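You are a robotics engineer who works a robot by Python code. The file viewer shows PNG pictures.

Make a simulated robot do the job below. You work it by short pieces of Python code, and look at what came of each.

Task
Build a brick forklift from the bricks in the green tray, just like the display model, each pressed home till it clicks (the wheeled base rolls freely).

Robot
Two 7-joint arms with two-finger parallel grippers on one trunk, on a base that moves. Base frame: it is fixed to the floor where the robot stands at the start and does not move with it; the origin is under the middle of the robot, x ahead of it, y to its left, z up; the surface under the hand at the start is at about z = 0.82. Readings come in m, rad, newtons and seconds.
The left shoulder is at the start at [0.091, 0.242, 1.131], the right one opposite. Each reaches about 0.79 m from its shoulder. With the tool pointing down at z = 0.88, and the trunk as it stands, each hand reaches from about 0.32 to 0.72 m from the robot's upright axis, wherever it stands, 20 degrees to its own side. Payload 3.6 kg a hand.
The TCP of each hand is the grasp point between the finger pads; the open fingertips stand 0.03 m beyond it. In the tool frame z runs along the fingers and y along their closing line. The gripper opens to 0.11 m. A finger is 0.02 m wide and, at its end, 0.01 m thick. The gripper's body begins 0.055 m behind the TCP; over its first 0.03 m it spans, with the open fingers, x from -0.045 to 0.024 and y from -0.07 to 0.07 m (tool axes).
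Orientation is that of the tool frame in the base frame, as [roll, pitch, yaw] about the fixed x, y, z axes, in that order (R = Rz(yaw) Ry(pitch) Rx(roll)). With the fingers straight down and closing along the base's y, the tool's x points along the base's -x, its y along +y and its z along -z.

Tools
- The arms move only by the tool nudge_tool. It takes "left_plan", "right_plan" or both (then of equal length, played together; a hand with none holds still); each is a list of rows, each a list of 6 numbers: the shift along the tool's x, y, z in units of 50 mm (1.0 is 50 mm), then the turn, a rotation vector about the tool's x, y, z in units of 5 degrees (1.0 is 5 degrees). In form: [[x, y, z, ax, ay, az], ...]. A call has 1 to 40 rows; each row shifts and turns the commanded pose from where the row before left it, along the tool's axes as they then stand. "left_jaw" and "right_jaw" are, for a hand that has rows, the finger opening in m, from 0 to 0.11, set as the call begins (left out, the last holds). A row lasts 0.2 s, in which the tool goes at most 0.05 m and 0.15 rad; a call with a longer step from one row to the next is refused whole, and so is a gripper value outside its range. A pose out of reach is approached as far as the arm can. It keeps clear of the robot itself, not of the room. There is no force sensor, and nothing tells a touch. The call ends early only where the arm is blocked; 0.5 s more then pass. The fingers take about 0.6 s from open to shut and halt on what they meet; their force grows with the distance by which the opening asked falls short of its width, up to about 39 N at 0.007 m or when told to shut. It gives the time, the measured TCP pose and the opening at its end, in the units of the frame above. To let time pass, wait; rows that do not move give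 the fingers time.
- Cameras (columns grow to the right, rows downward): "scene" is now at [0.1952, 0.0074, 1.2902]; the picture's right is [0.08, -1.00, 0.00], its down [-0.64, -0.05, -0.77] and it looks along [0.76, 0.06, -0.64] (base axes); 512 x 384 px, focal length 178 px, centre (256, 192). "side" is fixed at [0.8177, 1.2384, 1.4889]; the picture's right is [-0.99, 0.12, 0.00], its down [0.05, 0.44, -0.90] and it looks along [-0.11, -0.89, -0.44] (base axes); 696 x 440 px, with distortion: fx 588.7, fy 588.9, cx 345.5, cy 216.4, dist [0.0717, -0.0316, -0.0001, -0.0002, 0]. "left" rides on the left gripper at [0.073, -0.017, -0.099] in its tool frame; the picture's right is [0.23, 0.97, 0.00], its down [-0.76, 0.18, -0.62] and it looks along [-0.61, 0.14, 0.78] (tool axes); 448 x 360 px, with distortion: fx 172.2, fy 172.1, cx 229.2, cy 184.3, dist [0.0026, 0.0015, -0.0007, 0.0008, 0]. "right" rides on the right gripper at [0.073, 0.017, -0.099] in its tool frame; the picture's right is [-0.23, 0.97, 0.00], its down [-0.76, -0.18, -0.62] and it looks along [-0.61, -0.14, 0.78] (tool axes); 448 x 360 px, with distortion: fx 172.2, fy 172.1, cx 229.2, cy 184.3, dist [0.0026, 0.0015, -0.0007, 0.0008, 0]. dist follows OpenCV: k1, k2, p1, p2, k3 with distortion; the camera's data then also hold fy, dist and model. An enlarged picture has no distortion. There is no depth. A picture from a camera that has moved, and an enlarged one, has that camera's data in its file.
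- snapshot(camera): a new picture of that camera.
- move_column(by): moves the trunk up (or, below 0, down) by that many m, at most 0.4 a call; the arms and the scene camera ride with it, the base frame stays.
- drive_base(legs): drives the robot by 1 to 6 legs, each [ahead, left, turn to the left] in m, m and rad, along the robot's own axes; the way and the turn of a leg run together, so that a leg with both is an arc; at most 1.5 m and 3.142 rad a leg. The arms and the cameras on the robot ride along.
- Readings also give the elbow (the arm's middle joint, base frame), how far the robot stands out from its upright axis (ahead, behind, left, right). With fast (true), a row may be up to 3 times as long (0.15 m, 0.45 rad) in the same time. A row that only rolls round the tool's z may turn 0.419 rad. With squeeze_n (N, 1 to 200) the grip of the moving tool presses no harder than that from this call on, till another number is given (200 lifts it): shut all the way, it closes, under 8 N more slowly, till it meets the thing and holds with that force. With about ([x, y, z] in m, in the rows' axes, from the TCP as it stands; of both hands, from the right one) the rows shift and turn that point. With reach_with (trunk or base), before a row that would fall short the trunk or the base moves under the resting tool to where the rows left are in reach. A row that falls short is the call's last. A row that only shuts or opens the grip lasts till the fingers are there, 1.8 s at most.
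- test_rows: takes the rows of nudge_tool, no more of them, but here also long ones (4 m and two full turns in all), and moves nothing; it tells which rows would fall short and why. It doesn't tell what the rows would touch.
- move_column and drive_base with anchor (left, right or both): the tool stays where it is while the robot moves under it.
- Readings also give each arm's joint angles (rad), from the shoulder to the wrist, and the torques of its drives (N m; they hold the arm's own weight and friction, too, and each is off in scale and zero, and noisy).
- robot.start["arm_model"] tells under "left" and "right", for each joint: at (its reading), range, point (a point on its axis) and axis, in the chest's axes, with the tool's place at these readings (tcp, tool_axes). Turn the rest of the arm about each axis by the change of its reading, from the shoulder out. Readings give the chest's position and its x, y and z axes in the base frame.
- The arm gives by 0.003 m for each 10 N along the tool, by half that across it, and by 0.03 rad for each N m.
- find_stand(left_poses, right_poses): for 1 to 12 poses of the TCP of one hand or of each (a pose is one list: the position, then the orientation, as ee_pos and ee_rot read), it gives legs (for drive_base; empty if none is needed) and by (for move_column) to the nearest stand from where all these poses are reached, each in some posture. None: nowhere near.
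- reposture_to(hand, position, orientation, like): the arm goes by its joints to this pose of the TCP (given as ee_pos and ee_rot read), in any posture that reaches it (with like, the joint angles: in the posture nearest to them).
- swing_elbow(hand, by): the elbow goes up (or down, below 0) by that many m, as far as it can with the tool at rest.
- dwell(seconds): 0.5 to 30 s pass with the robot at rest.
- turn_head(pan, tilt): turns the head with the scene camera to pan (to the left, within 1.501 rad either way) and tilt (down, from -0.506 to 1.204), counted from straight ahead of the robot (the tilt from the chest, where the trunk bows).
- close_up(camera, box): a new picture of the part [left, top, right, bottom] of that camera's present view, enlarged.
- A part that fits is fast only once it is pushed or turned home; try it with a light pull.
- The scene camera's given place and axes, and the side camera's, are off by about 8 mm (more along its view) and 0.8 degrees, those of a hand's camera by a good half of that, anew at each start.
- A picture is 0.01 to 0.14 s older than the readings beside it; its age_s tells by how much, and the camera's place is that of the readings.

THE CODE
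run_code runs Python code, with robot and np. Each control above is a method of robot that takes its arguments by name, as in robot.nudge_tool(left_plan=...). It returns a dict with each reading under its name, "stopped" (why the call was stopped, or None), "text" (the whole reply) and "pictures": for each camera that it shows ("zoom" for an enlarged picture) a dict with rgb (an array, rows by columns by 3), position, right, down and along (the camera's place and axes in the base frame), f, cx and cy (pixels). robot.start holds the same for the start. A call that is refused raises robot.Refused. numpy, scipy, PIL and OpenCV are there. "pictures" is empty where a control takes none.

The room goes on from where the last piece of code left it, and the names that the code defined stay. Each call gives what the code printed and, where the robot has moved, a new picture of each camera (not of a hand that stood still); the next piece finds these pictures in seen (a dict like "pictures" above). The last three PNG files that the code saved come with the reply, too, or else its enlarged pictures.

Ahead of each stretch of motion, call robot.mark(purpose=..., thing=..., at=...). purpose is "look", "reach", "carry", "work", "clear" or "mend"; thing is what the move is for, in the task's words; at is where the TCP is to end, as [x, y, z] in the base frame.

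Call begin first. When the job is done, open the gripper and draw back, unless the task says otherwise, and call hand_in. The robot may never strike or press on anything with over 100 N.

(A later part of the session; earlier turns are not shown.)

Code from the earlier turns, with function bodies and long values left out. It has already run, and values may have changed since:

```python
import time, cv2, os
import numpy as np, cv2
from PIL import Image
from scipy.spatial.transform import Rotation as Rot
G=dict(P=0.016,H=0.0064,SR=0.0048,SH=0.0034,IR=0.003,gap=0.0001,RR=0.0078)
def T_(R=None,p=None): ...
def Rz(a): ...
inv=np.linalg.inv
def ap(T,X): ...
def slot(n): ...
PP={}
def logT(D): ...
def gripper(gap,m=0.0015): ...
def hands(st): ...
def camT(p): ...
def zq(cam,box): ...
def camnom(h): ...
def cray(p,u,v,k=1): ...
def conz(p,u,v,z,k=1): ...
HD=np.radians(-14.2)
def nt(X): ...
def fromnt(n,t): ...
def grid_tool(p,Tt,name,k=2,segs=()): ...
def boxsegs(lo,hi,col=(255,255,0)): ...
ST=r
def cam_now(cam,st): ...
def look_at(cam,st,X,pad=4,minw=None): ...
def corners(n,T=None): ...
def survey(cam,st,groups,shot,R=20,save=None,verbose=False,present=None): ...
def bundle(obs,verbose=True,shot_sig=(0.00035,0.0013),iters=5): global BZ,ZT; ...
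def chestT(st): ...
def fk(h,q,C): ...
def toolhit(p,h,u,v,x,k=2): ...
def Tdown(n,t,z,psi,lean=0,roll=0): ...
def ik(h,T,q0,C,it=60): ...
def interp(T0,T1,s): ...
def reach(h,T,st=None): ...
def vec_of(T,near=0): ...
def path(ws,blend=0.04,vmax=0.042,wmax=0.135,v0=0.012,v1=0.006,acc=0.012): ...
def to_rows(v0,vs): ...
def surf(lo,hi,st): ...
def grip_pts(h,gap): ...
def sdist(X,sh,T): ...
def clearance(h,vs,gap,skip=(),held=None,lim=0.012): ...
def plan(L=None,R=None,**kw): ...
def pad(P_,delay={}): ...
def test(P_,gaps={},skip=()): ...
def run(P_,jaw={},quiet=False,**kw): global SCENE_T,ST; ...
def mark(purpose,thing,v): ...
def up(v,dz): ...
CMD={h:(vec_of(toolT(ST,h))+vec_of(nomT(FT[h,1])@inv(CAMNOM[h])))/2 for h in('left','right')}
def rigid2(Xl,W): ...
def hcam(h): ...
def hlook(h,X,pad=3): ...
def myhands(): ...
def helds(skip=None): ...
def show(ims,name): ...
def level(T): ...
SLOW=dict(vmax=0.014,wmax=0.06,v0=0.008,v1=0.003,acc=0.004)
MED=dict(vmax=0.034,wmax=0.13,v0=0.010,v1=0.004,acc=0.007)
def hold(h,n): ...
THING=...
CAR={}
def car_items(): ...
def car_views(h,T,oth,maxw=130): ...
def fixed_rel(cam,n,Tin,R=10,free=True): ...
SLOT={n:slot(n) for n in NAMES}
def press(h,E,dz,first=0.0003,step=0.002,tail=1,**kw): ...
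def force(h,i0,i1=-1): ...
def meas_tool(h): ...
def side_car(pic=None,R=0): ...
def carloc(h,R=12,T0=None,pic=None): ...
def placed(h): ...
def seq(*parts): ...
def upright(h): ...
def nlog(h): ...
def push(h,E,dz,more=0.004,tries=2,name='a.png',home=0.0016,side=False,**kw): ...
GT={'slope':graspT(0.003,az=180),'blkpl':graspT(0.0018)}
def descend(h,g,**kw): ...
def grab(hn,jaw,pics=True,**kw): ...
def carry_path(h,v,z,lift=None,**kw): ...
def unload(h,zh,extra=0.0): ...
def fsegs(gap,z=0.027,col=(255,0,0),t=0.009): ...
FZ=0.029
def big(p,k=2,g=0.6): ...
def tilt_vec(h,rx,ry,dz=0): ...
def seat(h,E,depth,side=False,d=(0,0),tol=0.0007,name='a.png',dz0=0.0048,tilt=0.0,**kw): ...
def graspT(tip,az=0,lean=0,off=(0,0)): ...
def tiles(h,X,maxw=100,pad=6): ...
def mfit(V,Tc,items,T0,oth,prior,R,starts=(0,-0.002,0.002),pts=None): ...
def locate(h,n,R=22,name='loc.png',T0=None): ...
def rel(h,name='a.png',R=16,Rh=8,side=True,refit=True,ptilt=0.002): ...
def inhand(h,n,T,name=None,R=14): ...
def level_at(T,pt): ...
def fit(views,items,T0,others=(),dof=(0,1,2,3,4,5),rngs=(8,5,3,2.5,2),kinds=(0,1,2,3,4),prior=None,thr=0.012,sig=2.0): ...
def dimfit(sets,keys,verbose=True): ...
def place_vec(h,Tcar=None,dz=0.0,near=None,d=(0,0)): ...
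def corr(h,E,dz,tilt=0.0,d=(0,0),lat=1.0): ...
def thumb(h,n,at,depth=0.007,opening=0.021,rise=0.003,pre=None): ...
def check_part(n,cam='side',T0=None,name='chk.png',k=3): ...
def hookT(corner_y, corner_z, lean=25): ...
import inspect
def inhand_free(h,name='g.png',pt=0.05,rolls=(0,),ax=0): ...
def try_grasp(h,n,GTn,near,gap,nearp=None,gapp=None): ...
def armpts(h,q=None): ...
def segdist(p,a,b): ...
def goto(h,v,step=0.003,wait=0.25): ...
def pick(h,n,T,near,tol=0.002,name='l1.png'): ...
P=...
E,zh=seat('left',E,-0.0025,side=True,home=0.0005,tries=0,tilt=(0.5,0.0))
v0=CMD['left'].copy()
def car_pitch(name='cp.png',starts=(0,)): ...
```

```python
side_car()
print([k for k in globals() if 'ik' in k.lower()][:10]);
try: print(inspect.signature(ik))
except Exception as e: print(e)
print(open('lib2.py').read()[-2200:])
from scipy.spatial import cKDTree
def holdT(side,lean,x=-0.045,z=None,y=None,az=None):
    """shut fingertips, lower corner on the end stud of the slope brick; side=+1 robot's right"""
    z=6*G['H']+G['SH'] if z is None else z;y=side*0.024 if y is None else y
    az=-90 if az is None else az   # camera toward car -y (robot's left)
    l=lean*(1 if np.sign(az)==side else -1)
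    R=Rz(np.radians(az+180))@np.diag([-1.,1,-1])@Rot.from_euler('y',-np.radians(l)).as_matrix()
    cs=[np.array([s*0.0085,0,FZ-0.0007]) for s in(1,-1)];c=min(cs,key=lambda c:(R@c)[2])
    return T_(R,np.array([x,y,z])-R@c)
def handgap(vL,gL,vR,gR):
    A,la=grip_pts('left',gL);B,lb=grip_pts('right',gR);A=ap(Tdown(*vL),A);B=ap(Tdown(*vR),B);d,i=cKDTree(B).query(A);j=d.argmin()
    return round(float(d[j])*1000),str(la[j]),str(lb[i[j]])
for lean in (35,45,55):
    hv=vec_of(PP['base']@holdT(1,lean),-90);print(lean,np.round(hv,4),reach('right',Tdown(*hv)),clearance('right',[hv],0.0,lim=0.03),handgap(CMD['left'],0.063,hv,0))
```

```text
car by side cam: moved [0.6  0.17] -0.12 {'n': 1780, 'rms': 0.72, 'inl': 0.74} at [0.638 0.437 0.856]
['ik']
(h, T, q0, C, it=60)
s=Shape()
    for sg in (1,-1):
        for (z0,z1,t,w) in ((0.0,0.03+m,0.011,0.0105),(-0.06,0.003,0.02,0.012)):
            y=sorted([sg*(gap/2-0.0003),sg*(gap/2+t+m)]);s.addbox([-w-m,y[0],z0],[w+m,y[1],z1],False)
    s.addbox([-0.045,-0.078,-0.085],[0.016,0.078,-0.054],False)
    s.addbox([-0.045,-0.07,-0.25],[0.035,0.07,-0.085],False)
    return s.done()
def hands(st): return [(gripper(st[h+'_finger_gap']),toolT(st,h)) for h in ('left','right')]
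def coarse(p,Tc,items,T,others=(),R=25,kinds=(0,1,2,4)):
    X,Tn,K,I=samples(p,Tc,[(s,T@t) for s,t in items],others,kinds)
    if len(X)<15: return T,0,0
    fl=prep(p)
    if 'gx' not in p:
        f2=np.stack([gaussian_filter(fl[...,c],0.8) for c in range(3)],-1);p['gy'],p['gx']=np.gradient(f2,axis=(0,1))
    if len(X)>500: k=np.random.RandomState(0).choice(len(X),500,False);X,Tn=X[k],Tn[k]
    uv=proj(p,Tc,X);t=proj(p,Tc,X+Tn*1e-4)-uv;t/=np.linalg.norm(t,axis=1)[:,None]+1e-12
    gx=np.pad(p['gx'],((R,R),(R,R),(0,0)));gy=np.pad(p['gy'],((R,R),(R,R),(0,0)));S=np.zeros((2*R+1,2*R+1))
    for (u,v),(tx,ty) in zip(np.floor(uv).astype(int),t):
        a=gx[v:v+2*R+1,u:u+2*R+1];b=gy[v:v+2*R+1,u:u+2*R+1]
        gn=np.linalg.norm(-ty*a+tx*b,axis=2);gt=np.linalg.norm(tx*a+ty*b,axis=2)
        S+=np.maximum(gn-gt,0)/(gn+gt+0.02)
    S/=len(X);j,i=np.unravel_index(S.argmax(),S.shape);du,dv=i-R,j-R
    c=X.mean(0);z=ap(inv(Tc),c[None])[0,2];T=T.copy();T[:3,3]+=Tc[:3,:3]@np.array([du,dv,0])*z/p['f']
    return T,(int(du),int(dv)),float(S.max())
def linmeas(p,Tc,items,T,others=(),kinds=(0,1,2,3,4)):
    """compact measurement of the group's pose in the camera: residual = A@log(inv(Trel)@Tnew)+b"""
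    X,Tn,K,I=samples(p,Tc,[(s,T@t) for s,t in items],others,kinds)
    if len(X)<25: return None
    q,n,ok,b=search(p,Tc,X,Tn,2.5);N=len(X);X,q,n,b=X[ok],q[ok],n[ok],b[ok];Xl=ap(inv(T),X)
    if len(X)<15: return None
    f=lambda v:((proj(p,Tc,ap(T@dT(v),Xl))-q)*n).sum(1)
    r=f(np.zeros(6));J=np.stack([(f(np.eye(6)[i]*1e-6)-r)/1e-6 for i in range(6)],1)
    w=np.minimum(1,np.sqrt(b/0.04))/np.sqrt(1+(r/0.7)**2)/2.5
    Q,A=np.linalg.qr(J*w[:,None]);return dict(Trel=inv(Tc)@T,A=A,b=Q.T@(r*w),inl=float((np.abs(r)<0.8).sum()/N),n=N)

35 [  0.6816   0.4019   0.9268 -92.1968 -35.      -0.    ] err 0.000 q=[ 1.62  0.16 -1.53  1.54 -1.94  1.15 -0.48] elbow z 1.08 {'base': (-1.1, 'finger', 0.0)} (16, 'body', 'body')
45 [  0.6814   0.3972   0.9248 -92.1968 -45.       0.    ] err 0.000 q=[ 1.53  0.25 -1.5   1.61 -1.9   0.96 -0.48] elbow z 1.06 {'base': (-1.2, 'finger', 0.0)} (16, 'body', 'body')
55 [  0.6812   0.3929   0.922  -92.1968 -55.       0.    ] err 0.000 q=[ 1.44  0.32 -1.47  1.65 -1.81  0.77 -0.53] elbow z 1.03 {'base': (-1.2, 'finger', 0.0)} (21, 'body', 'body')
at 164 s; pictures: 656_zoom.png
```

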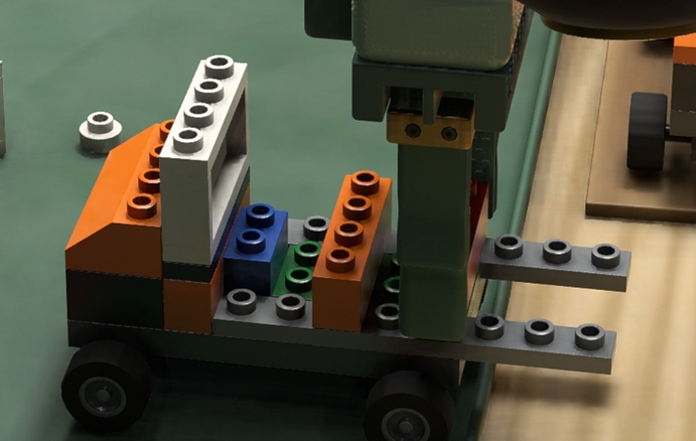

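```python
def holdT(side,lean,x=-0.044,z=None,y=None,az=-90,back=0):
    z=6*G['H']+G['SH'] if z is None else z;y=side*0.024 if y is None else y
    l=lean*(1 if np.sign(az)==side else -1)
    R=Rz(np.radians(az+180))@np.diag([-1.,1,-1])@Rot.from_euler('y',-np.radians(l)).as_matrix()
    cs=[np.array([s*0.0085,0,FZ-0.0007]) for s in(1,-1)];c=min(cs,key=lambda c:(R@c)[2])
    ax=R[:,0]*np.sign(np.cross(R[:,0],-R[:,2])[0])*-1
    R=Rot.from_rotvec(ax*np.radians(back)).as_matrix()@R
    return T_(R,np.array([x,y,z])-R@c)
for lean,back in ((45,0),(45,10),(45,15),(50,12)):
    hv=vec_of(PP['base']@holdT(1,lean,back=back),-90);print(lean,back,np.round(hv,4),reach('right',Tdown(*hv)),clearance('right',[hv],0.0,lim=0.03),handgap(CMD['left'],0.063,hv,0))
HR=holdT(1,45,back=12)
hv=vec_of(PP['base']@HR,-90);hov=hv+[0.004,-0.010,0.018,0,0,0]
v0=CMD['right'];a=up(v0,0.05);a[1]+=0.03;m=hov+[0.005,-0.07,0.02,10,8,0]
P={'right':path([v0,a,m,hov],**MED,blend=0.04)}
ok=test({'right':P['right']+[hv]},{'right':0.0});print(min(handgap(CMD['left'],0.063,v,0) for v in P['right'][-8:]))
```

```text
45 0 [  0.6804   0.3972   0.9248 -92.1968 -45.       0.    ] err 0.000 q=[ 1.53  0.25 -1.5   1.61 -1.9   0.96 -0.47] elbow z 1.06 {'base': (-1.2, 'finger', 0.0)} (15, 'body', 'body')
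45 10 [  0.6853   0.3973   0.9245 -92.1968 -45.      10.    ] err 0.000 q=[ 1.54  0.21 -1.48  1.43 -1.61  1.07 -0.82] elbow z 1.06 {'base': (-0.8, 'finger', 0.0)} (31, 'body', 'body')
45 15 [  0.6877   0.3976   0.9241 -92.1968 -45.      15.    ] err 0.000 q=[ 1.55  0.17 -1.48  1.33 -1.5   1.16 -0.98] elbow z 1.06 {'base': (-0.8, 'finger', 0.0)} (39, 'body', 'body')
50 12 [  0.6862   0.3952   0.9231 -92.1968 -50.      12.    ] err 0.000 q=[ 1.5   0.23 -1.46  1.42 -1.5   1.03 -0.93] elbow z 1.05 {'base': (-0.8, 'finger', 0.0)} (37, 'body', 'body')
rows 17 every row is in reach
 clear right {'base': (-0.8, 'finger', 16.0)}
(41, 'body', 'body')
at 164 s; pictures: scene, side
```

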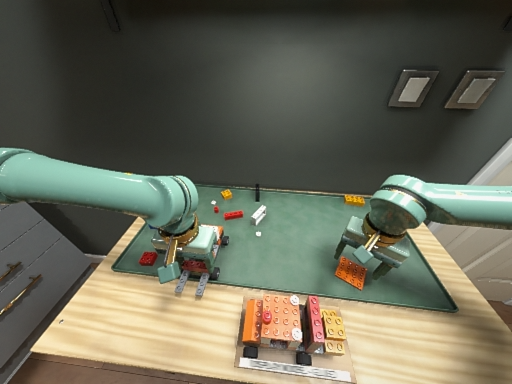

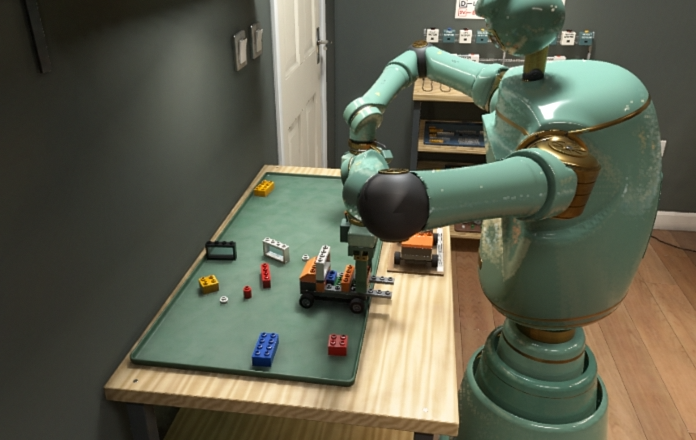

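```python
HR=holdT(1,45,x=-0.043,back=12)
mark('reach','wheeled base',hv)
run(P,{'right':0.0});time.sleep(0.3)
T,ims=carloc('right',R=16,pic='c.png')
hv=vec_of(CAR['right']@HR,-90);print(hv,CMD['right'])
```

```text
right t=167.3 at [691.7 385.8 942. ] [-92.29 -44.98  11.89] meas-cmd [ 1.41 -1.65 -0.37] [-0.09  0.02 -0.11] gap 0.0 q [1.58, 0.225, -1.473, 1.419, -1.539, 1.131, -0.885] tq [15.68, 0.51, 6.53, 1.45, 0.43, -0.34, -0.08]
 car in right (-3, 4) {'n': 886, 'rms': 0.69, 'inl': 0.73} vs map: d [ 2.78 -0.52  1.48] rot [-0.32 -0.41  0.29]
[  0.68320688   0.39793083   0.92529278 -92.31523886 -45.31744468
  12.58295229] [  0.69029404   0.38741996   0.94237112 -92.19681448 -45.
  12.        ]
at 167 s; pictures: scene, right, side, c.png
```

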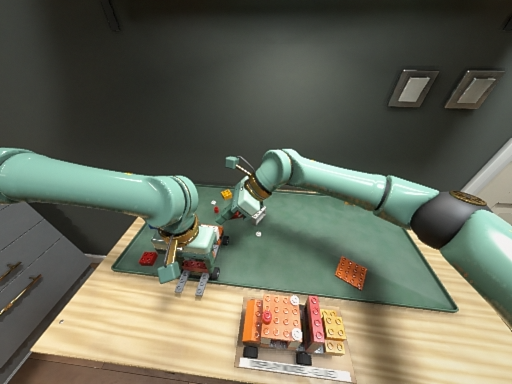

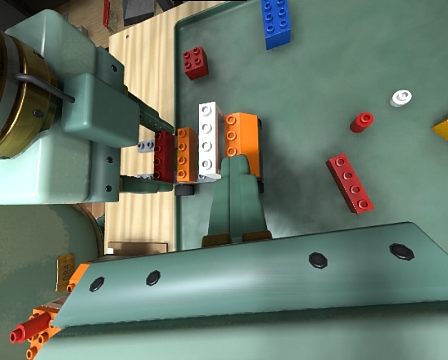

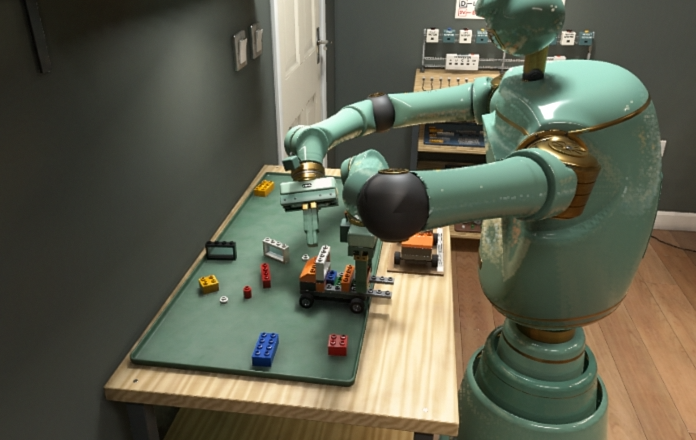

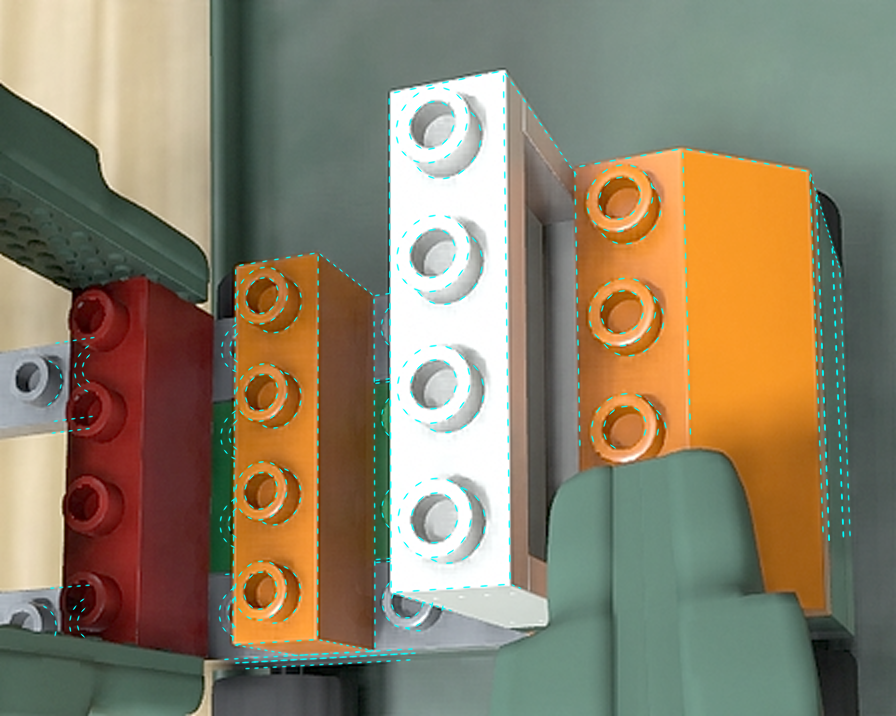

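```python
def hold_rear(h,H,load=0.002):
    v=CMD[h].copy();T=CAR[h]@H;c=np.array([0,0,FZ,1]);d=(T@c-Tdown(*v)@c)[:3];hv=v+np.r_[Rz(-HD)@d,0,0,0]
    mark('work','wheeled base',hv);i0=nlog(h)
    run({h:path([v,up(hv,0.006),up(hv,-load)],**SLOW,blend=0.004)+[up(hv,-load)]});print('hold force',force(h,i0));return hv
hv=hold_rear('right',HR,0.002)
E=rel('left',Rh=0,name=None)
E,zh=push('left',E,-0.006,side=True,home=0.0005,tries=0)
car_pitch();
```

```text
right t=168.6 at [682.9 396.5 926. ] [-92.29 -45.15  12.12] meas-cmd [-0.07 -1.48  2.55] [-0.09 -0.15  0.12] gap 0.0 q [1.548, 0.201, -1.485, 1.412, -1.555, 1.093, -0.869] tq [12.82, 0.3, 3.69, 0.56, -0.36, -0.14, -0.08]
hold force [-1.5 -3.2  7.9]
 car in left (-4, -5) {'n': 936, 'rms': 0.65, 'inl': 0.71} vs map: d [ 0.49  1.07 -1.63] rot [-0.31  0.05 -0.08]
 held red1 0 {'n': 205, 'rms': 0.65, 'inl': 0.74} moved in the grip [0.01 0.   0.  ] [-0.    0.03  0.02] tip above its foot 5.2
 => hand cam: part - slot (mm) [-0.15 -0.18  1.57] rot (deg) [0.18 0.07 0.25]
 => side cam: part - slot (mm) [ 0.16 -0.18  1.77] rot [0.18 0.07 0.25] 0.71 17 | car vs map [ 0.16 -0.84  0.56] [-0.05  0.02  0.01] 0.73
left t=169.7 at [581.  437.5 897.5] [-2.05 -0.   -0.26] meas-cmd [-0.66 -0.06  8.33] [ 0.12 -0.   -0.14] gap 0.063 q [1.943, 0.749, -1.918, 2.236, 1.99, -1.567, 1.878] tq [7.77, -1.82, 2.88, -0.17, -0.32, 0.27, -0.21]
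force [-0.7  2.2 12.5] cmd dz -6.0
 car in left (-4, -2) {'n': 955, 'rms': 0.67, 'inl': 0.7} vs map: d [ 0.57  1.21 -7.48] rot [ 0.11  0.02 -0.06]
 held red1 (0, 0) {'n': 209, 'rms': 0.76, 'inl': 0.66} moved in the grip [-0.07 -0.03 -0.11] [0.   0.04 0.03] tip above its foot 5.3
 => hand cam: part - slot (mm) [-0.19 -0.19 -0.3 ] rot (deg) [-0.23  0.15  0.09]
 => side cam: part - slot (mm) [ 0.2  -0.19 -0.02] rot [-0.23  0.14  0.08] 0.87 15 | car vs map [ 0.15 -0.85  0.55] [-0.03  0.04  0.02] 0.74
car now: d [ 0.25 -1.39  0.9 ] rot [-0.03  0.04  0.01] {'n': 1761, 'rms': 0.7, 'inl': 0.75}
at 170 s; pictures: scene, right, side, a.png, cp.png
```

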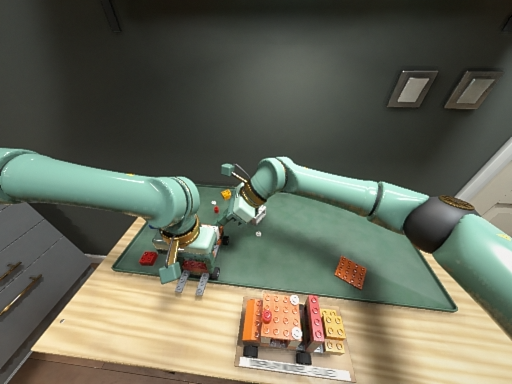

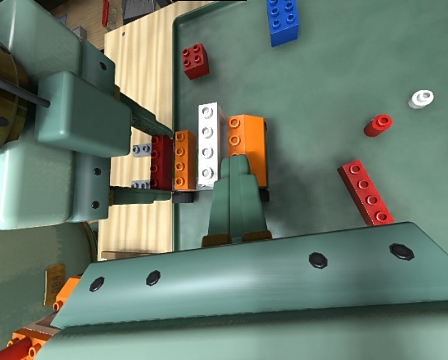

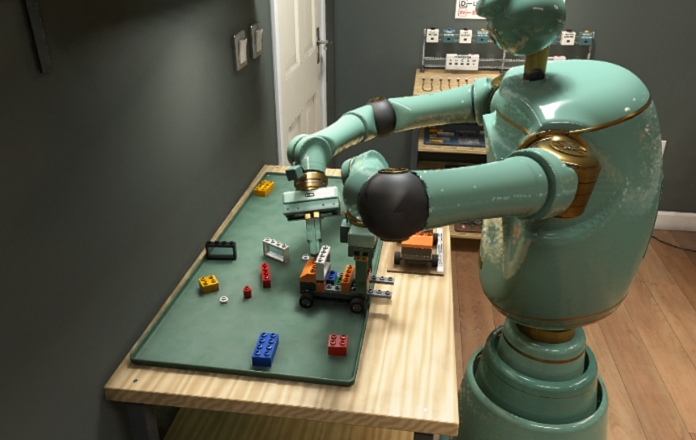

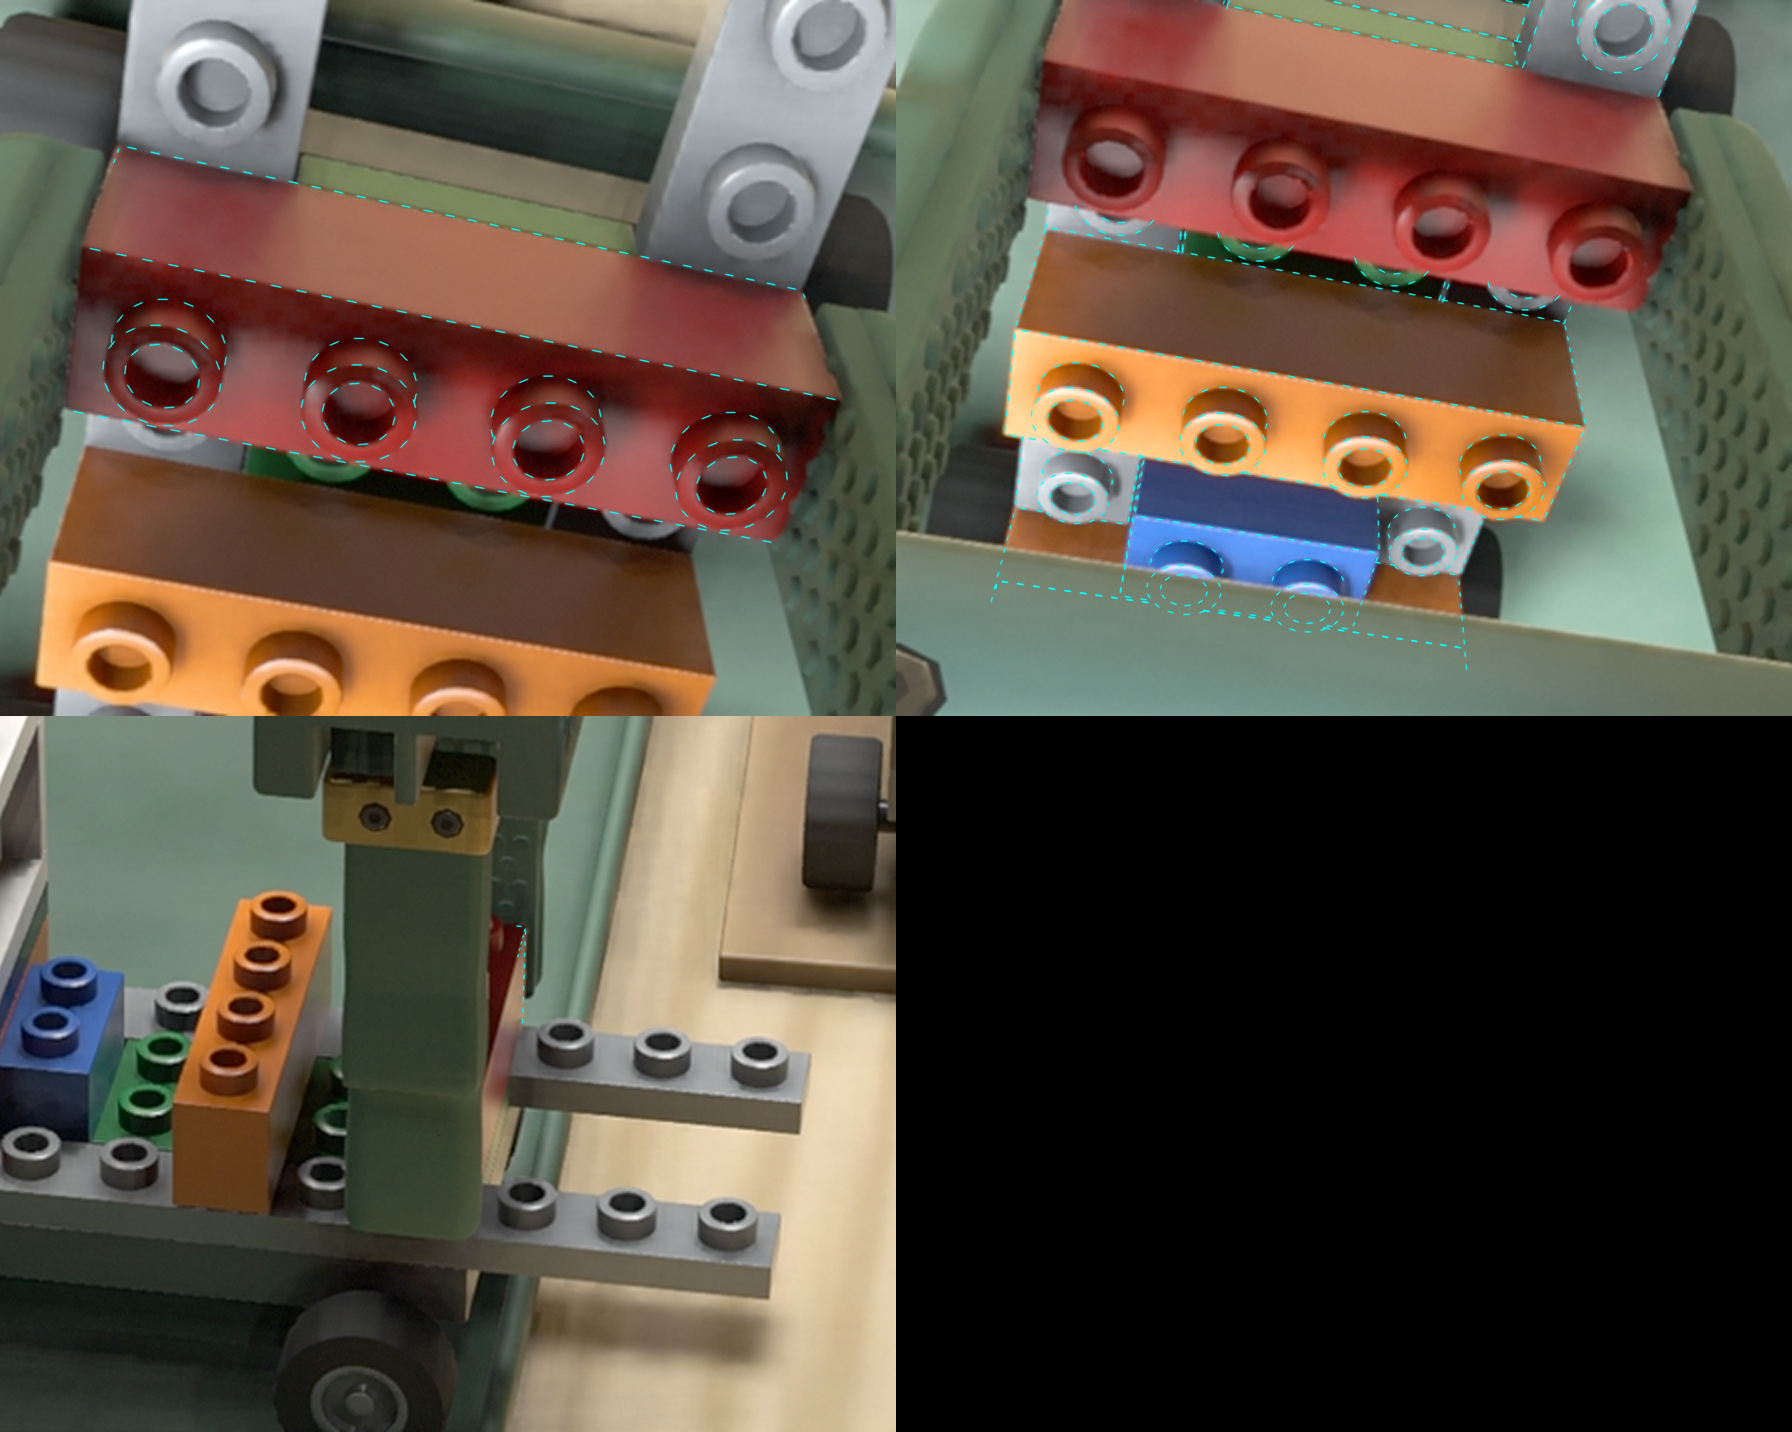

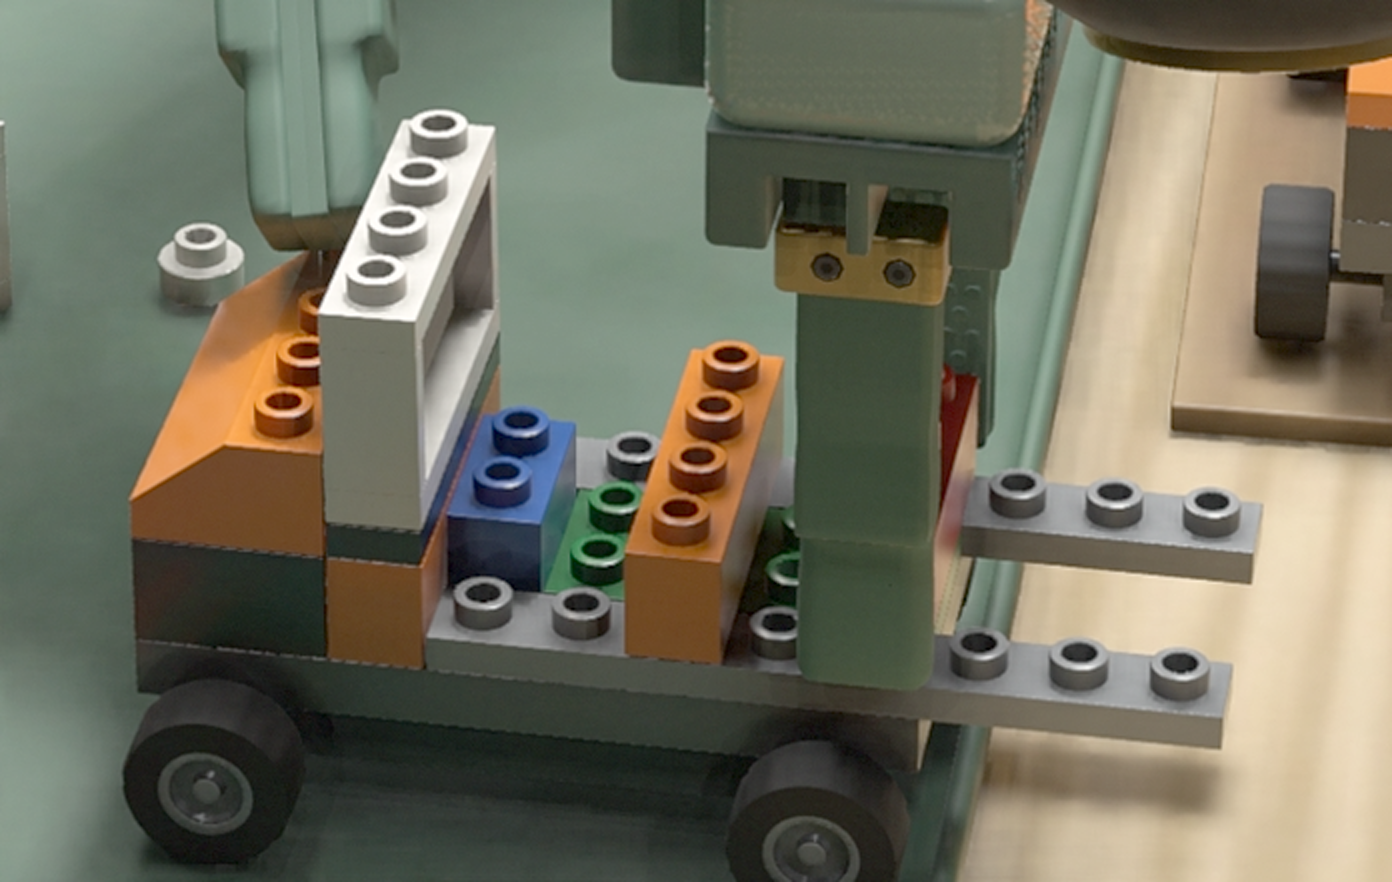

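```python
unload('left',zh,0.0004);placed('left');side_car()
def holdT(side,lean,x=-0.043,z=None,y=None,az=-90,back=0):
    z=6*G['H']+G['SH'] if z is None else z;y=side*0.024 if y is None else y
    l=lean*(1 if np.sign(az)==side else -1)
    R=Rz(np.radians(az+180))@np.diag([-1.,1,-1])@Rot.from_euler('y',-np.radians(l)).as_matrix()
    cs=[np.array([s*0.0085,0,FZ-0.0007]) for s in(1,-1)];c=min(cs,key=lambda c:(R@c)[2])
    ax=-R[:,0]*np.sign(np.cross(R[:,0],-R[:,2])[0])
    R=Rot.from_rotvec(ax*np.radians(back)).as_matrix()@R
    return T_(R,np.array([x,y,z])-R@c)
HL=holdT(-1,45,back=12);hvL=vec_of(PP['base']@HL,-90);print('L hold',np.round(hvL,4),reach('left',Tdown(*hvL)),clearance('left',[hvL],0.0,lim=0.04))
def grasp_at(zc,depth,az,lean,off=(0,0)):
    """finger axis passes through (off, zc); the lowest fingertip corner is at height depth"""
    T=graspT(depth,az,lean,off);tip=ap(T,np.array([[0,0,FZ]]))[0];a=T[:3,2];s=(zc-tip[2])/a[2];T[:2,3]-=(s*a)[:2];return T
for az in (90,-90):
  for lean in (-30,-35):
    Gb=grasp_at(0.035,0.022,az,lean);g=vec_of(PP['bw']@Gb,-170)
    if abs(g[3]+174)>20: continue
    print('bw',az,lean,np.round(g,4),reach('right',Tdown(*g)),clearance('right',[g],0.03,lim=0.04),handgap(hvL,0,g,0.03))
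    for S in (np.eye(4),T_(Rz(np.pi),[0,0,0])):
        pv=vec_of(PP['base']@SLOT['bw']@S@Gb,-90)
        if abs(pv[3]+92)<20: print('  place',S[0,0],np.round(pv,4),reach('right',Tdown(*pv)),clearance('right',[pv],0.025,lim=0.04),handgap(hvL,0,pv,0.025))
for lean in (12,15,20):
    Gb=grasp_at(0.0125,0.005,0,lean);g=vec_of(PP['red2']@Gb,0);print('red2',lean,np.round(g,4),reach('right',Tdown(*g)),clearance('right',[g],0.076,lim=0.04),handgap(hvL,0,g,0.076))
    pv=vec_of(PP['base']@SLOT['red2']@Gb,0);print('  place',np.round(pv,4),reach('right',Tdown(*pv)),handgap(hvL,0,pv,0.076))
    Gb=grasp_at(0.0125,0.005,180,-lean);g=vec_of(PP['red2']@Gb,-170);print('red2 rev',lean,np.round(g,4),reach('right',Tdown(*g)),clearance('right',[g],0.076,lim=0.04),handgap(hvL,0,g,0.076))
for lean in (10,15,20):
    Gb=grasp_at(0.0125,0.005,0,lean);g=vec_of(PP['yel24']@Gb,0);print('yel24',lean,np.round(g,4),reach('right',Tdown(*g)),clearance('right',[g],0.076,lim=0.04))
    pv=vec_of(PP['base']@SLOT['yel24']@Gb,0);print('  place',np.round(pv,4),reach('right',Tdown(*pv)),clearance('right',[pv],0.076,lim=0.04))
print([(j['range']) for j in robot.start['arm_model']['right']['joints']] if 'joints' in robot.start['arm_model']['right'] else robot.start['arm_model']['right'].keys())
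```

```text
car by side cam: moved [0.14 0.01] -0.09 {'n': 1768, 'rms': 0.73, 'inl': 0.73} at [0.638 0.437 0.856]
L hold [  0.6881   0.4724   0.9244 -92.2879  45.      12.    ] err 0.000 q=[ 1.5   0.91 -1.4   1.55  2.67 -1.59 -0.74] elbow z 1.08 {'base': (-1.2, 'finger', 0.0)}
bw -90 -30 [   0.8981    0.3209    0.876  -173.9926  -30.       -0.    ] err 0.000 q=[ 1.66 -0.22 -1.76  0.53 -2.19  1.17  0.49] elbow z 1.09 {'wall': (25.1, 'camera', 0.0), 'tray': (22.0, 'finger', 0.0), 'rim': (24.8, 'finger', 0.0), 'bw': (7.3, 'finger', 0.0)} (124, 'body', 'body')
  place 1.0 [  0.5814   0.4294   0.9337 -92.2879 -30.      -0.    ] err 0.000 q=[ 1.78  0.05 -1.68  1.79 -2.02  1.12 -0.03] elbow z 1.13 {'base': (19.1, 'finger', 0.0)} (69, 'finger', 'finger')
bw -90 -35 [   0.8965    0.3207    0.8754 -173.9926  -35.       -0.    ] err 0.000 q=[ 1.65 -0.14 -1.75  0.73 -2.36  1.15  0.68] elbow z 1.09 {'wall': (36.8, 'finger', 0.0), 'tray': (22.0, 'finger', 0.0), 'rim': (24.8, 'finger', 0.0), 'bw': (7.3, 'finger', 0.0), 'ww2': (36.8, 'body', 0.0)} (122, 'body', 'body')
  place 1.0 [  0.5813   0.4278   0.933  -92.2879 -35.       0.    ] err 0.000 q=[ 1.73  0.11 -1.66  1.84 -2.08  1.05  0.01] elbow z 1.11 {'base': (19.2, 'finger', 0.0)} (69, 'finger', 'finger')
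red2 12 [ 0.7858  0.3909  0.8595 18.5669 12.     -0.    ] err 0.000 q=[ 1.75 -0.32 -1.96  0.69 -1.82  1.36 -2.8 ] elbow z 1.11 {'tray': (5.0, 'finger', 0.0), 'ww2': (21.6, 'finger', 0.0), 'redr': (22.8, 'finger', 0.0), 'red2': (6.3, 'finger', 0.0), 'base': (19.2, 'camera', 0.0)} (35, 'body', 'body')
  place [ 0.5769  0.4393  0.9556 -2.2879 12.     -0.    ] err 0.000 q=[ 2.15 -0.34 -1.84  1.49 -1.82  1.52 -1.75] elbow z 1.23 (57, 'body', 'body')
red2 rev 12 [   0.7858    0.3909    0.8595 -161.4331  -12.        0.    ] err 0.000 q=[ 1.71 -0.3  -1.86  0.7  -1.95  1.41  0.32] elbow z 1.10 {'tray': (5.0, 'finger', 0.0), 'ww2': (21.6, 'finger', 0.0), 'redr': (22.8, 'finger', 0.0), 'red2': (6.3, 'finger', 0.0), 'base': (38.6, 'body', 0.0)} (35, 'body', 'body')
red2 15 [ 0.7845  0.3905  0.8596 18.5669 15.     -0.    ] err 0.000 q=[ 1.77 -0.27 -1.96  0.81 -1.86  1.29 -2.69] elbow z 1.12 {'tray': (5.0, 'finger', 0.0), 'ww2': (20.3, 'finger', 0.0), 'redr': (22.7, 'finger', 0.0), 'red2': (6.3, 'finger', 0.0), 'base': (15.3, 'camera', 0.0)} (36, 'body', 'body')
  place [ 0.5756  0.4393  0.9557 -2.2879 15.     -0.    ] err 0.000 q=[ 2.17 -0.35 -1.85  1.51 -1.85  1.51 -1.7 ] elbow z 1.23 (61, 'body', 'body')
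red2 rev 15 [   0.7845    0.3905    0.8596 -161.4331  -15.       -0.    ] err 0.000 q=[ 1.71 -0.25 -1.84  0.82 -2.02  1.37  0.43] elbow z 1.10 {'tray': (5.0, 'finger', 0.0), 'ww2': (20.3, 'finger', 0.0), 'redr': (22.7, 'finger', 0.0), 'red2': (6.3, 'finger', 0.0), 'base': (34.6, 'body', 0.0)} (36, 'body', 'body')
red2 20 [ 0.7824  0.3898  0.8597 18.5669 20.     -0.    ] err 0.000 q=[ 1.8  -0.22 -1.99  0.97 -1.93  1.2  -2.51] elbow z 1.12 {'tray': (5.0, 'finger', 0.0), 'ww2': (18.1, 'finger', 0.0), 'redr': (22.8, 'finger', 0.0), 'red2': (6.3, 'finger', 0.0), 'base': (14.6, 'camera', 0.0)} (32, 'finger', 'body')
  place [ 0.5734  0.4394  0.9557 -2.2879 20.     -0.    ] err 0.000 q=[ 2.21 -0.38 -1.87  1.56 -1.9   1.49 -1.61] elbow z 1.24 (65, 'body', 'finger')
red2 rev 20 [   0.7824    0.3898    0.8597 -161.4331  -20.       -0.    ] err 0.000 q=[ 1.71 -0.19 -1.83  0.97 -2.14  1.31  0.58] elbow z 1.10 {'tray': (5.0, 'finger', 0.0), 'ww2': (18.1, 'finger', 0.0), 'redr': (22.8, 'finger', 0.0), 'red2': (6.3, 'finger', 0.0), 'base': (28.3, 'body', 0.0)} (32, 'finger', 'body')
yel24 10 [ 0.9047 -0.0412  0.8594 -9.0422 10.      0.    ] err 0.020 q=[ 1.86  0.42 -2.27  0.75 -1.43  1.19 -3.  ] elbow z 1.12 {'wall': (18.6, 'body', 0.0), 'tray': (5.0, 'finger', 0.0), 'rim': (21.7, 'finger', 0.0), 'yel24': (6.3, 'finger', 0.0)}
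  place [ 0.5378  0.4409  0.8978 -2.2879 10.     -0.    ] err 0.000 q=[ 2.04 -0.39 -1.9   1.56 -1.88  1.44 -1.58] elbow z 1.19 {'rim': (34.5, 'finger', 0.0), 'base': (8.0, 'finger', 0.0)}
yel24 15 [ 0.9026 -0.0408  0.8596 -9.0422 15.      0.    ] err 0.000 q=[ 1.74  0.49 -1.9   0.79 -1.82  1.27 -2.99] elbow z 1.11 {'wall': (26.6, 'body', 0.0), 'tray': (5.0, 'finger', 0.0), 'rim': (21.5, 'finger', 0.0), 'yel24': (6.3, 'finger', 0.0)}
  place [ 0.5357  0.4409  0.8981 -2.2879 15.     -0.    ] err 0.000 q=[ 1.94 -0.38 -1.83  1.59 -2.15  1.63 -1.58] elbow z 1.17 {'rim': (34.5, 'finger', 0.0), 'base': (8.0, 'finger', 0.0)}
yel24 20 [ 0.9004 -0.0405  0.8597 -9.0422 20.     -0.    ] err 0.000 q=[ 1.76  0.56 -1.92  0.96 -1.9   1.15 -2.82] elbow z 1.12 {'wall': (33.6, 'finger', 0.0), 'tray': (5.0, 'finger', 0.0), 'rim': (21.6, 'finger', 0.0), 'yel24': (6.3, 'finger', 0.0)}
  place [ 0.5335  0.441   0.8981 -2.2879 20.     -0.    ] err 0.000 q=[ 1.85 -0.39 -1.79  1.63 -2.38  1.8  -1.6 ] elbow z 1.15 {'rim': (34.5, 'finger', 0.0), 'base': (8.0, 'finger', 0.0)}
dict_keys(['at', 'range', 'point', 'axis', 'slides', 'tcp', 'tool_axes'])
at 171 s; pictures: scene, side, 678_zoom.png
```

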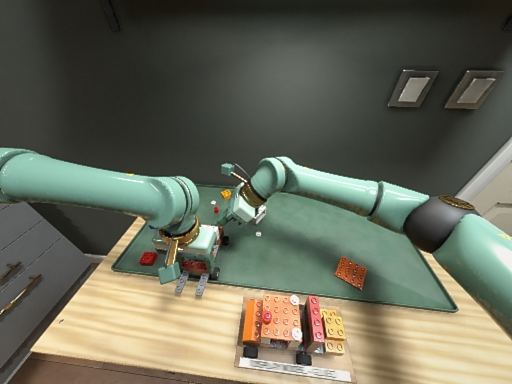

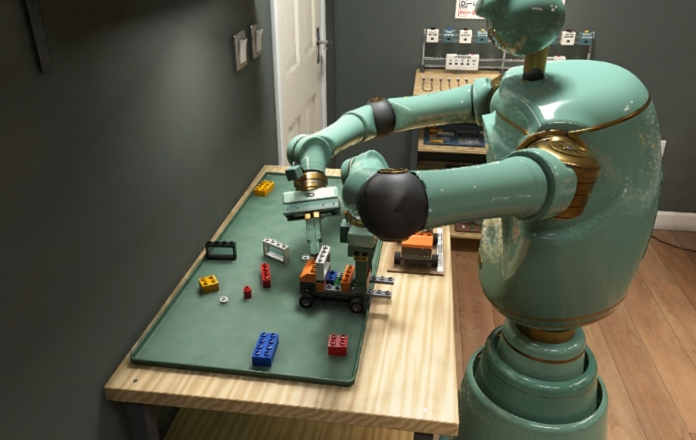

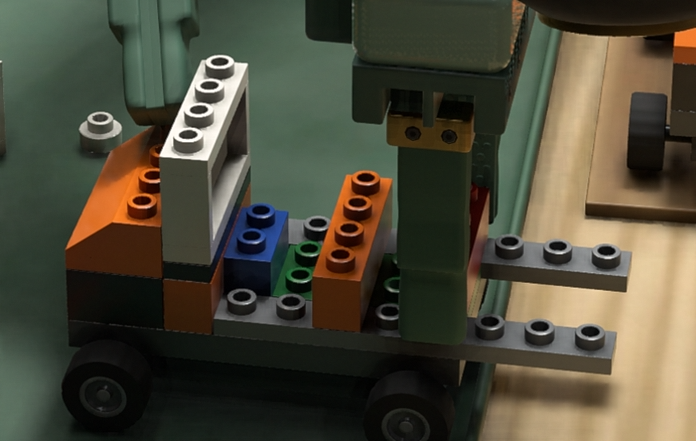

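```python
print(robot.start['arm_model']['right']['range'],robot.start['arm_model']['left']['range'])
GT['bw']=grasp_at(0.035,0.021,-90,-35);gR=vec_of(PP['bw']@GT['bw'],-170)
hR=gR+[-0.012,0,0.036,0,0,0]
v0=CMD['right'].copy()
PR=path([v0,v0+[0.003,-0.008,0.03,0,0,0],np.array([0.76,0.335,0.965,-125,-38,4]),hR+[-0.02,0,0.035,0,0,0],hR],**MED,blend=0.03)
l0=CMD['left'].copy();hovL=hvL+[0.004,0.010,0.018,0,0,0]
PL=path([l0,up(l0,0.003),up(l0,0.05),np.array([0.61,0.53,0.965,-35,12,0]),hovL+[0,0.05,0.02,12,-8,0],hovL],**MED,blend=0.03)
P=pad({'left':[l0]+PL,'right':PR},{'right':3})
ok=test(P,{'right':0.03,'left':0.076})
for h in P: print(h,clearance(h,P[h],{'right':0.03,'left':0.076}[h],lim=0.025))
print([handgap(a_,0.076,b_,0.03)[0] for a_,b_ in zip(P['left'],P['right'])])
```

```text
[[-1.15192, 2.96706], [-0.40143, 2.56563], [-2.56563, 2.56563], [0.03491, 2.51327], [-2.86234, 2.86234], [-2.86234, 2.86234], [-3.00197, 3.00197]] [[-1.15192, 2.96706], [-0.40143, 2.56563], [-2.56563, 2.56563], [0.03491, 2.51327], [-2.86234, 2.86234], [-2.86234, 2.86234], [-3.00197, 3.00197]]
rows 19 every row is in reach
 clear left {'base': (4.7, 'finger', 0.0)}
 clear right {'base': (-7.5, 'finger', 2.0)}
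left {'base': (4.7, 'finger', 0.0)}
right {'base': (-7.5, 'finger', 2.0), 'bw': (17.7, 'finger', 18.0)}
[31, 31, 32, 42, 64, 91, 118, 142, 155, 164, 172, 177, 179, 166, 150, 137, 128, 120, 116]
at 171 s; pictures: scene, side
```

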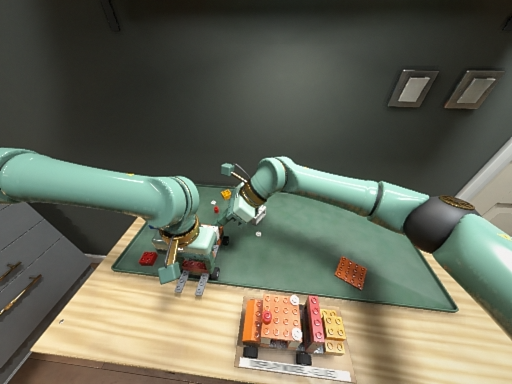

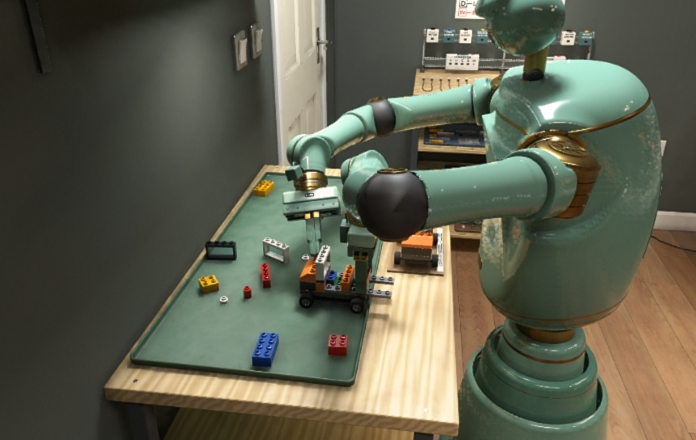

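```python
l1=up(l0,0.04);r1=v0+[0.004,-0.014,0.032,0,0,0]
P1=pad({'left':[l0]+path([l0,up(l0,0.003),l1],**MED,blend=0.003),'right':path([v0,up(v0,0.008),r1],**MED,blend=0.005)},{'right':1})
print(clearance('right',P1['right'][1:],0.0,lim=0.02),[handgap(a_,0.076,b_,0.0)[0] for a_,b_ in zip(P1['left'],P1['right'])])
mark('clear',THING['red1'],l1)
run(P1,{'left':0.076},quiet=True)
PR=path([r1,np.array([0.76,0.335,0.965,-125,-38,4]),hR+[-0.02,0,0.035,0,0,0],hR],**MED,blend=0.03)
PL=path([l1,np.array([0.605,0.52,0.968,-30,12,0]),hovL+[0,0.05,0.02,12,-8,0],hovL],**MED,blend=0.03)
P={'left':PL,'right':PR}
ok=test(P,{'right':0.03,'left':0.076});P=pad(P)
cl={h:clearance(h,P[h],{'right':0.03,'left':0.076}[h],lim=0.025) for h in P};print(cl,clearance('left',PL,0.0,lim=0.025))
hg=[handgap(a_,0.076,b_,0.03)[0] for a_,b_ in zip(P['left'],P['right'])];print(hg)
check_part('red1','side');
```

```text
{'base': (0.5, 'finger', 0.0)} [31, 32, 35, 38, 40]
rows 17 every row is in reach
 clear left {'base': (9.5, 'finger', 16.0)}
 clear right {}
{'left': {'base': (9.5, 'finger', 16.0)}, 'right': {'base': (16.3, 'finger', 0.0), 'bw': (17.7, 'finger', 15.0)}} {'base': (5.9, 'finger', 16.0)}
[50, 64, 85, 111, 135, 150, 160, 169, 177, 181, 172, 162, 151, 140, 127, 120, 116]
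 red1 in side cam: proud by -0.03 mm, tilt [0.11 0.04] {'n': 137, 'rms': 0.51, 'inl': 0.83}
at 173 s; pictures: scene, right, left, side, chk.png
```

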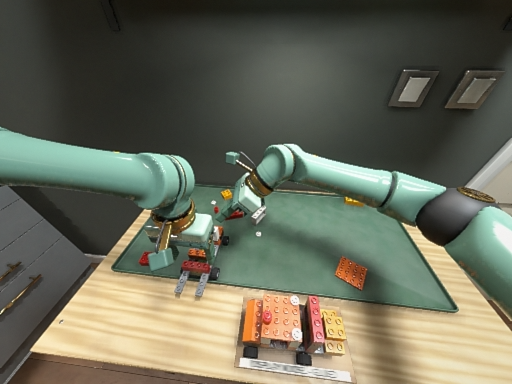

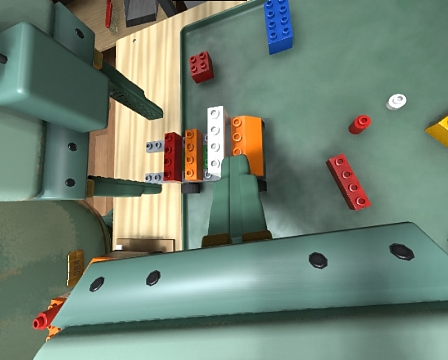

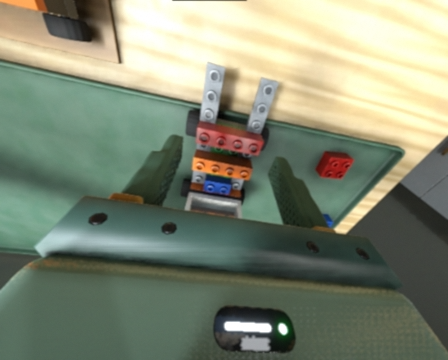

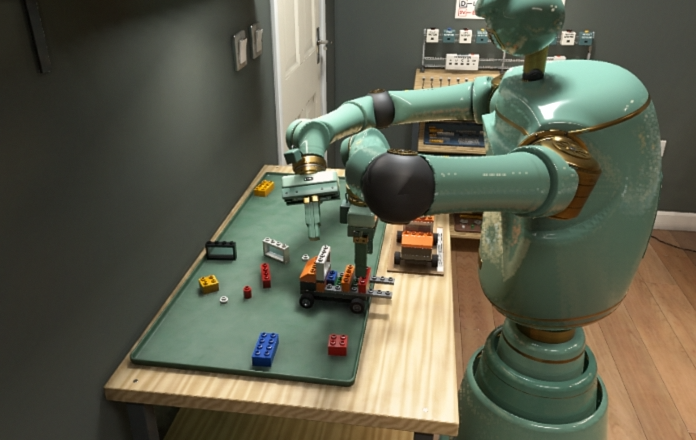

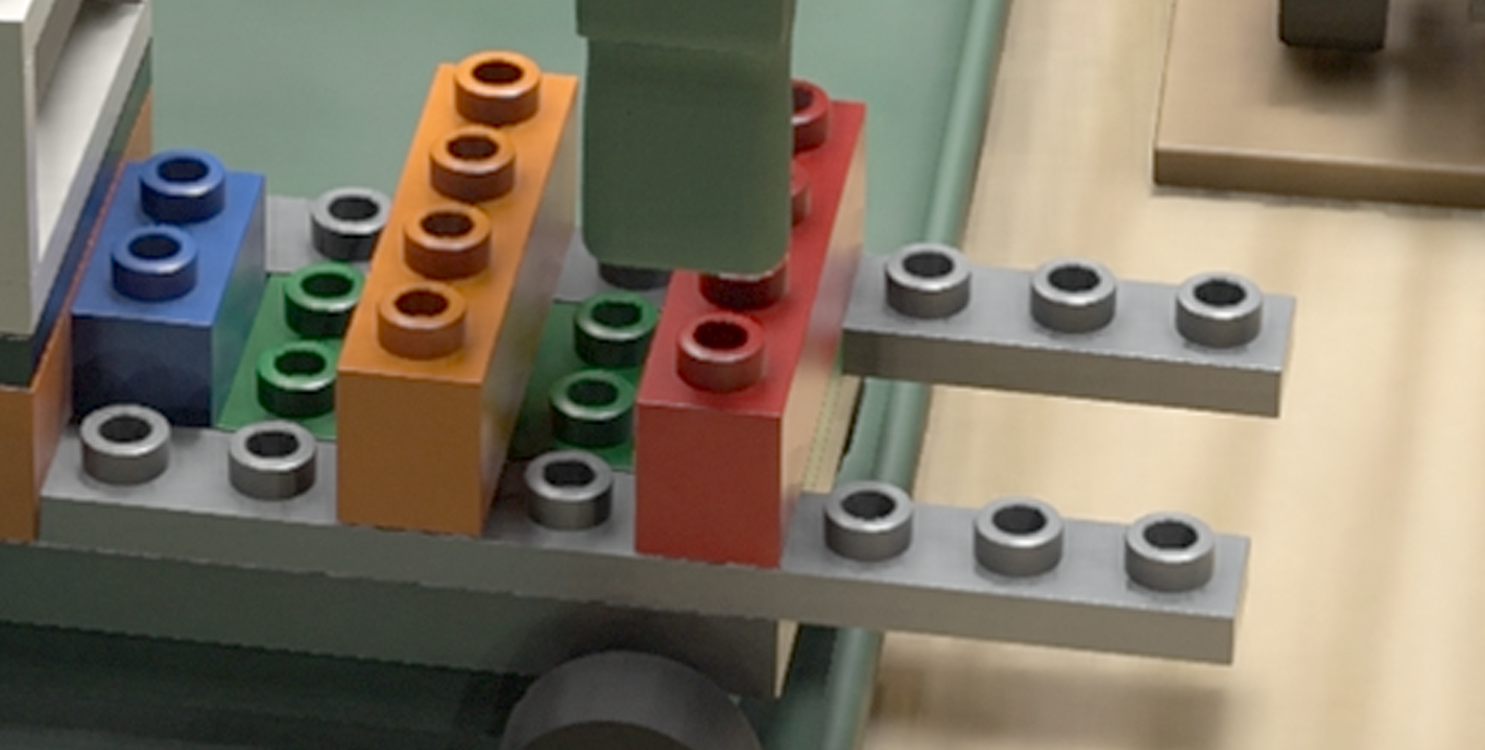

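```python
hovL=hvL+[0.007,0.012,0.018,0,0,0]
PL=path([l1,np.array([0.605,0.52,0.968,-30,12,0]),hovL+[0,0.05,0.02,12,-8,0],hovL],**MED,blend=0.03)
P=pad({'left':PL,'right':PR})
mark('reach',THING['bw'],gR)
run(P,{'left':0.0,'right':0.03});time.sleep(0.3)
T,ims=carloc('left',R=16,pic='c.png')
Tw=locate('right','bw',name='l1.png')
```

```text
left t=176.5 at [694.5 485.1 944.4] [-92.17  45.09  12.07] meas-cmd [-0.57  0.65  2.03] [0.11 0.09 0.07] gap 0.0 q [1.571, 0.916, -1.454, 1.515, 2.738, -1.627, -0.745] tq [14.43, 0.89, 6.32, 0.81, 0.4, 0.25, 0.14]
right t=176.5 at [885.9 321.1 907.6] [-1.7376e+02 -3.4890e+01 -1.5000e-01] meas-cmd [ 0.74  0.37 -2.78] [ 0.23  0.11 -0.15] gap 0.0298 q [1.712, -0.075, -1.738, 0.885, -2.384, 1.239, 0.712] tq [18.59, 0.81, 4.52, -0.63, -0.42, -0.42, -0.11]
 car in left (-2, -2) {'n': 1824, 'rms': 0.83, 'inl': 0.68} vs map: d [ 1.24  0.6  -1.74] rot [-0.09 -0.06 -0.06]
right bw shift (-1, 10) {'n': 264, 'rms': 0.84, 'inl': 0.69} d(n,t,z) [-2.3   0.33  1.66] rot [ 0.    0.   -0.39] | finger tip in its frame [ 0.66  3.7  60.79]
at 176 s; pictures: scene, right, left, side, c.png, l1.png
```

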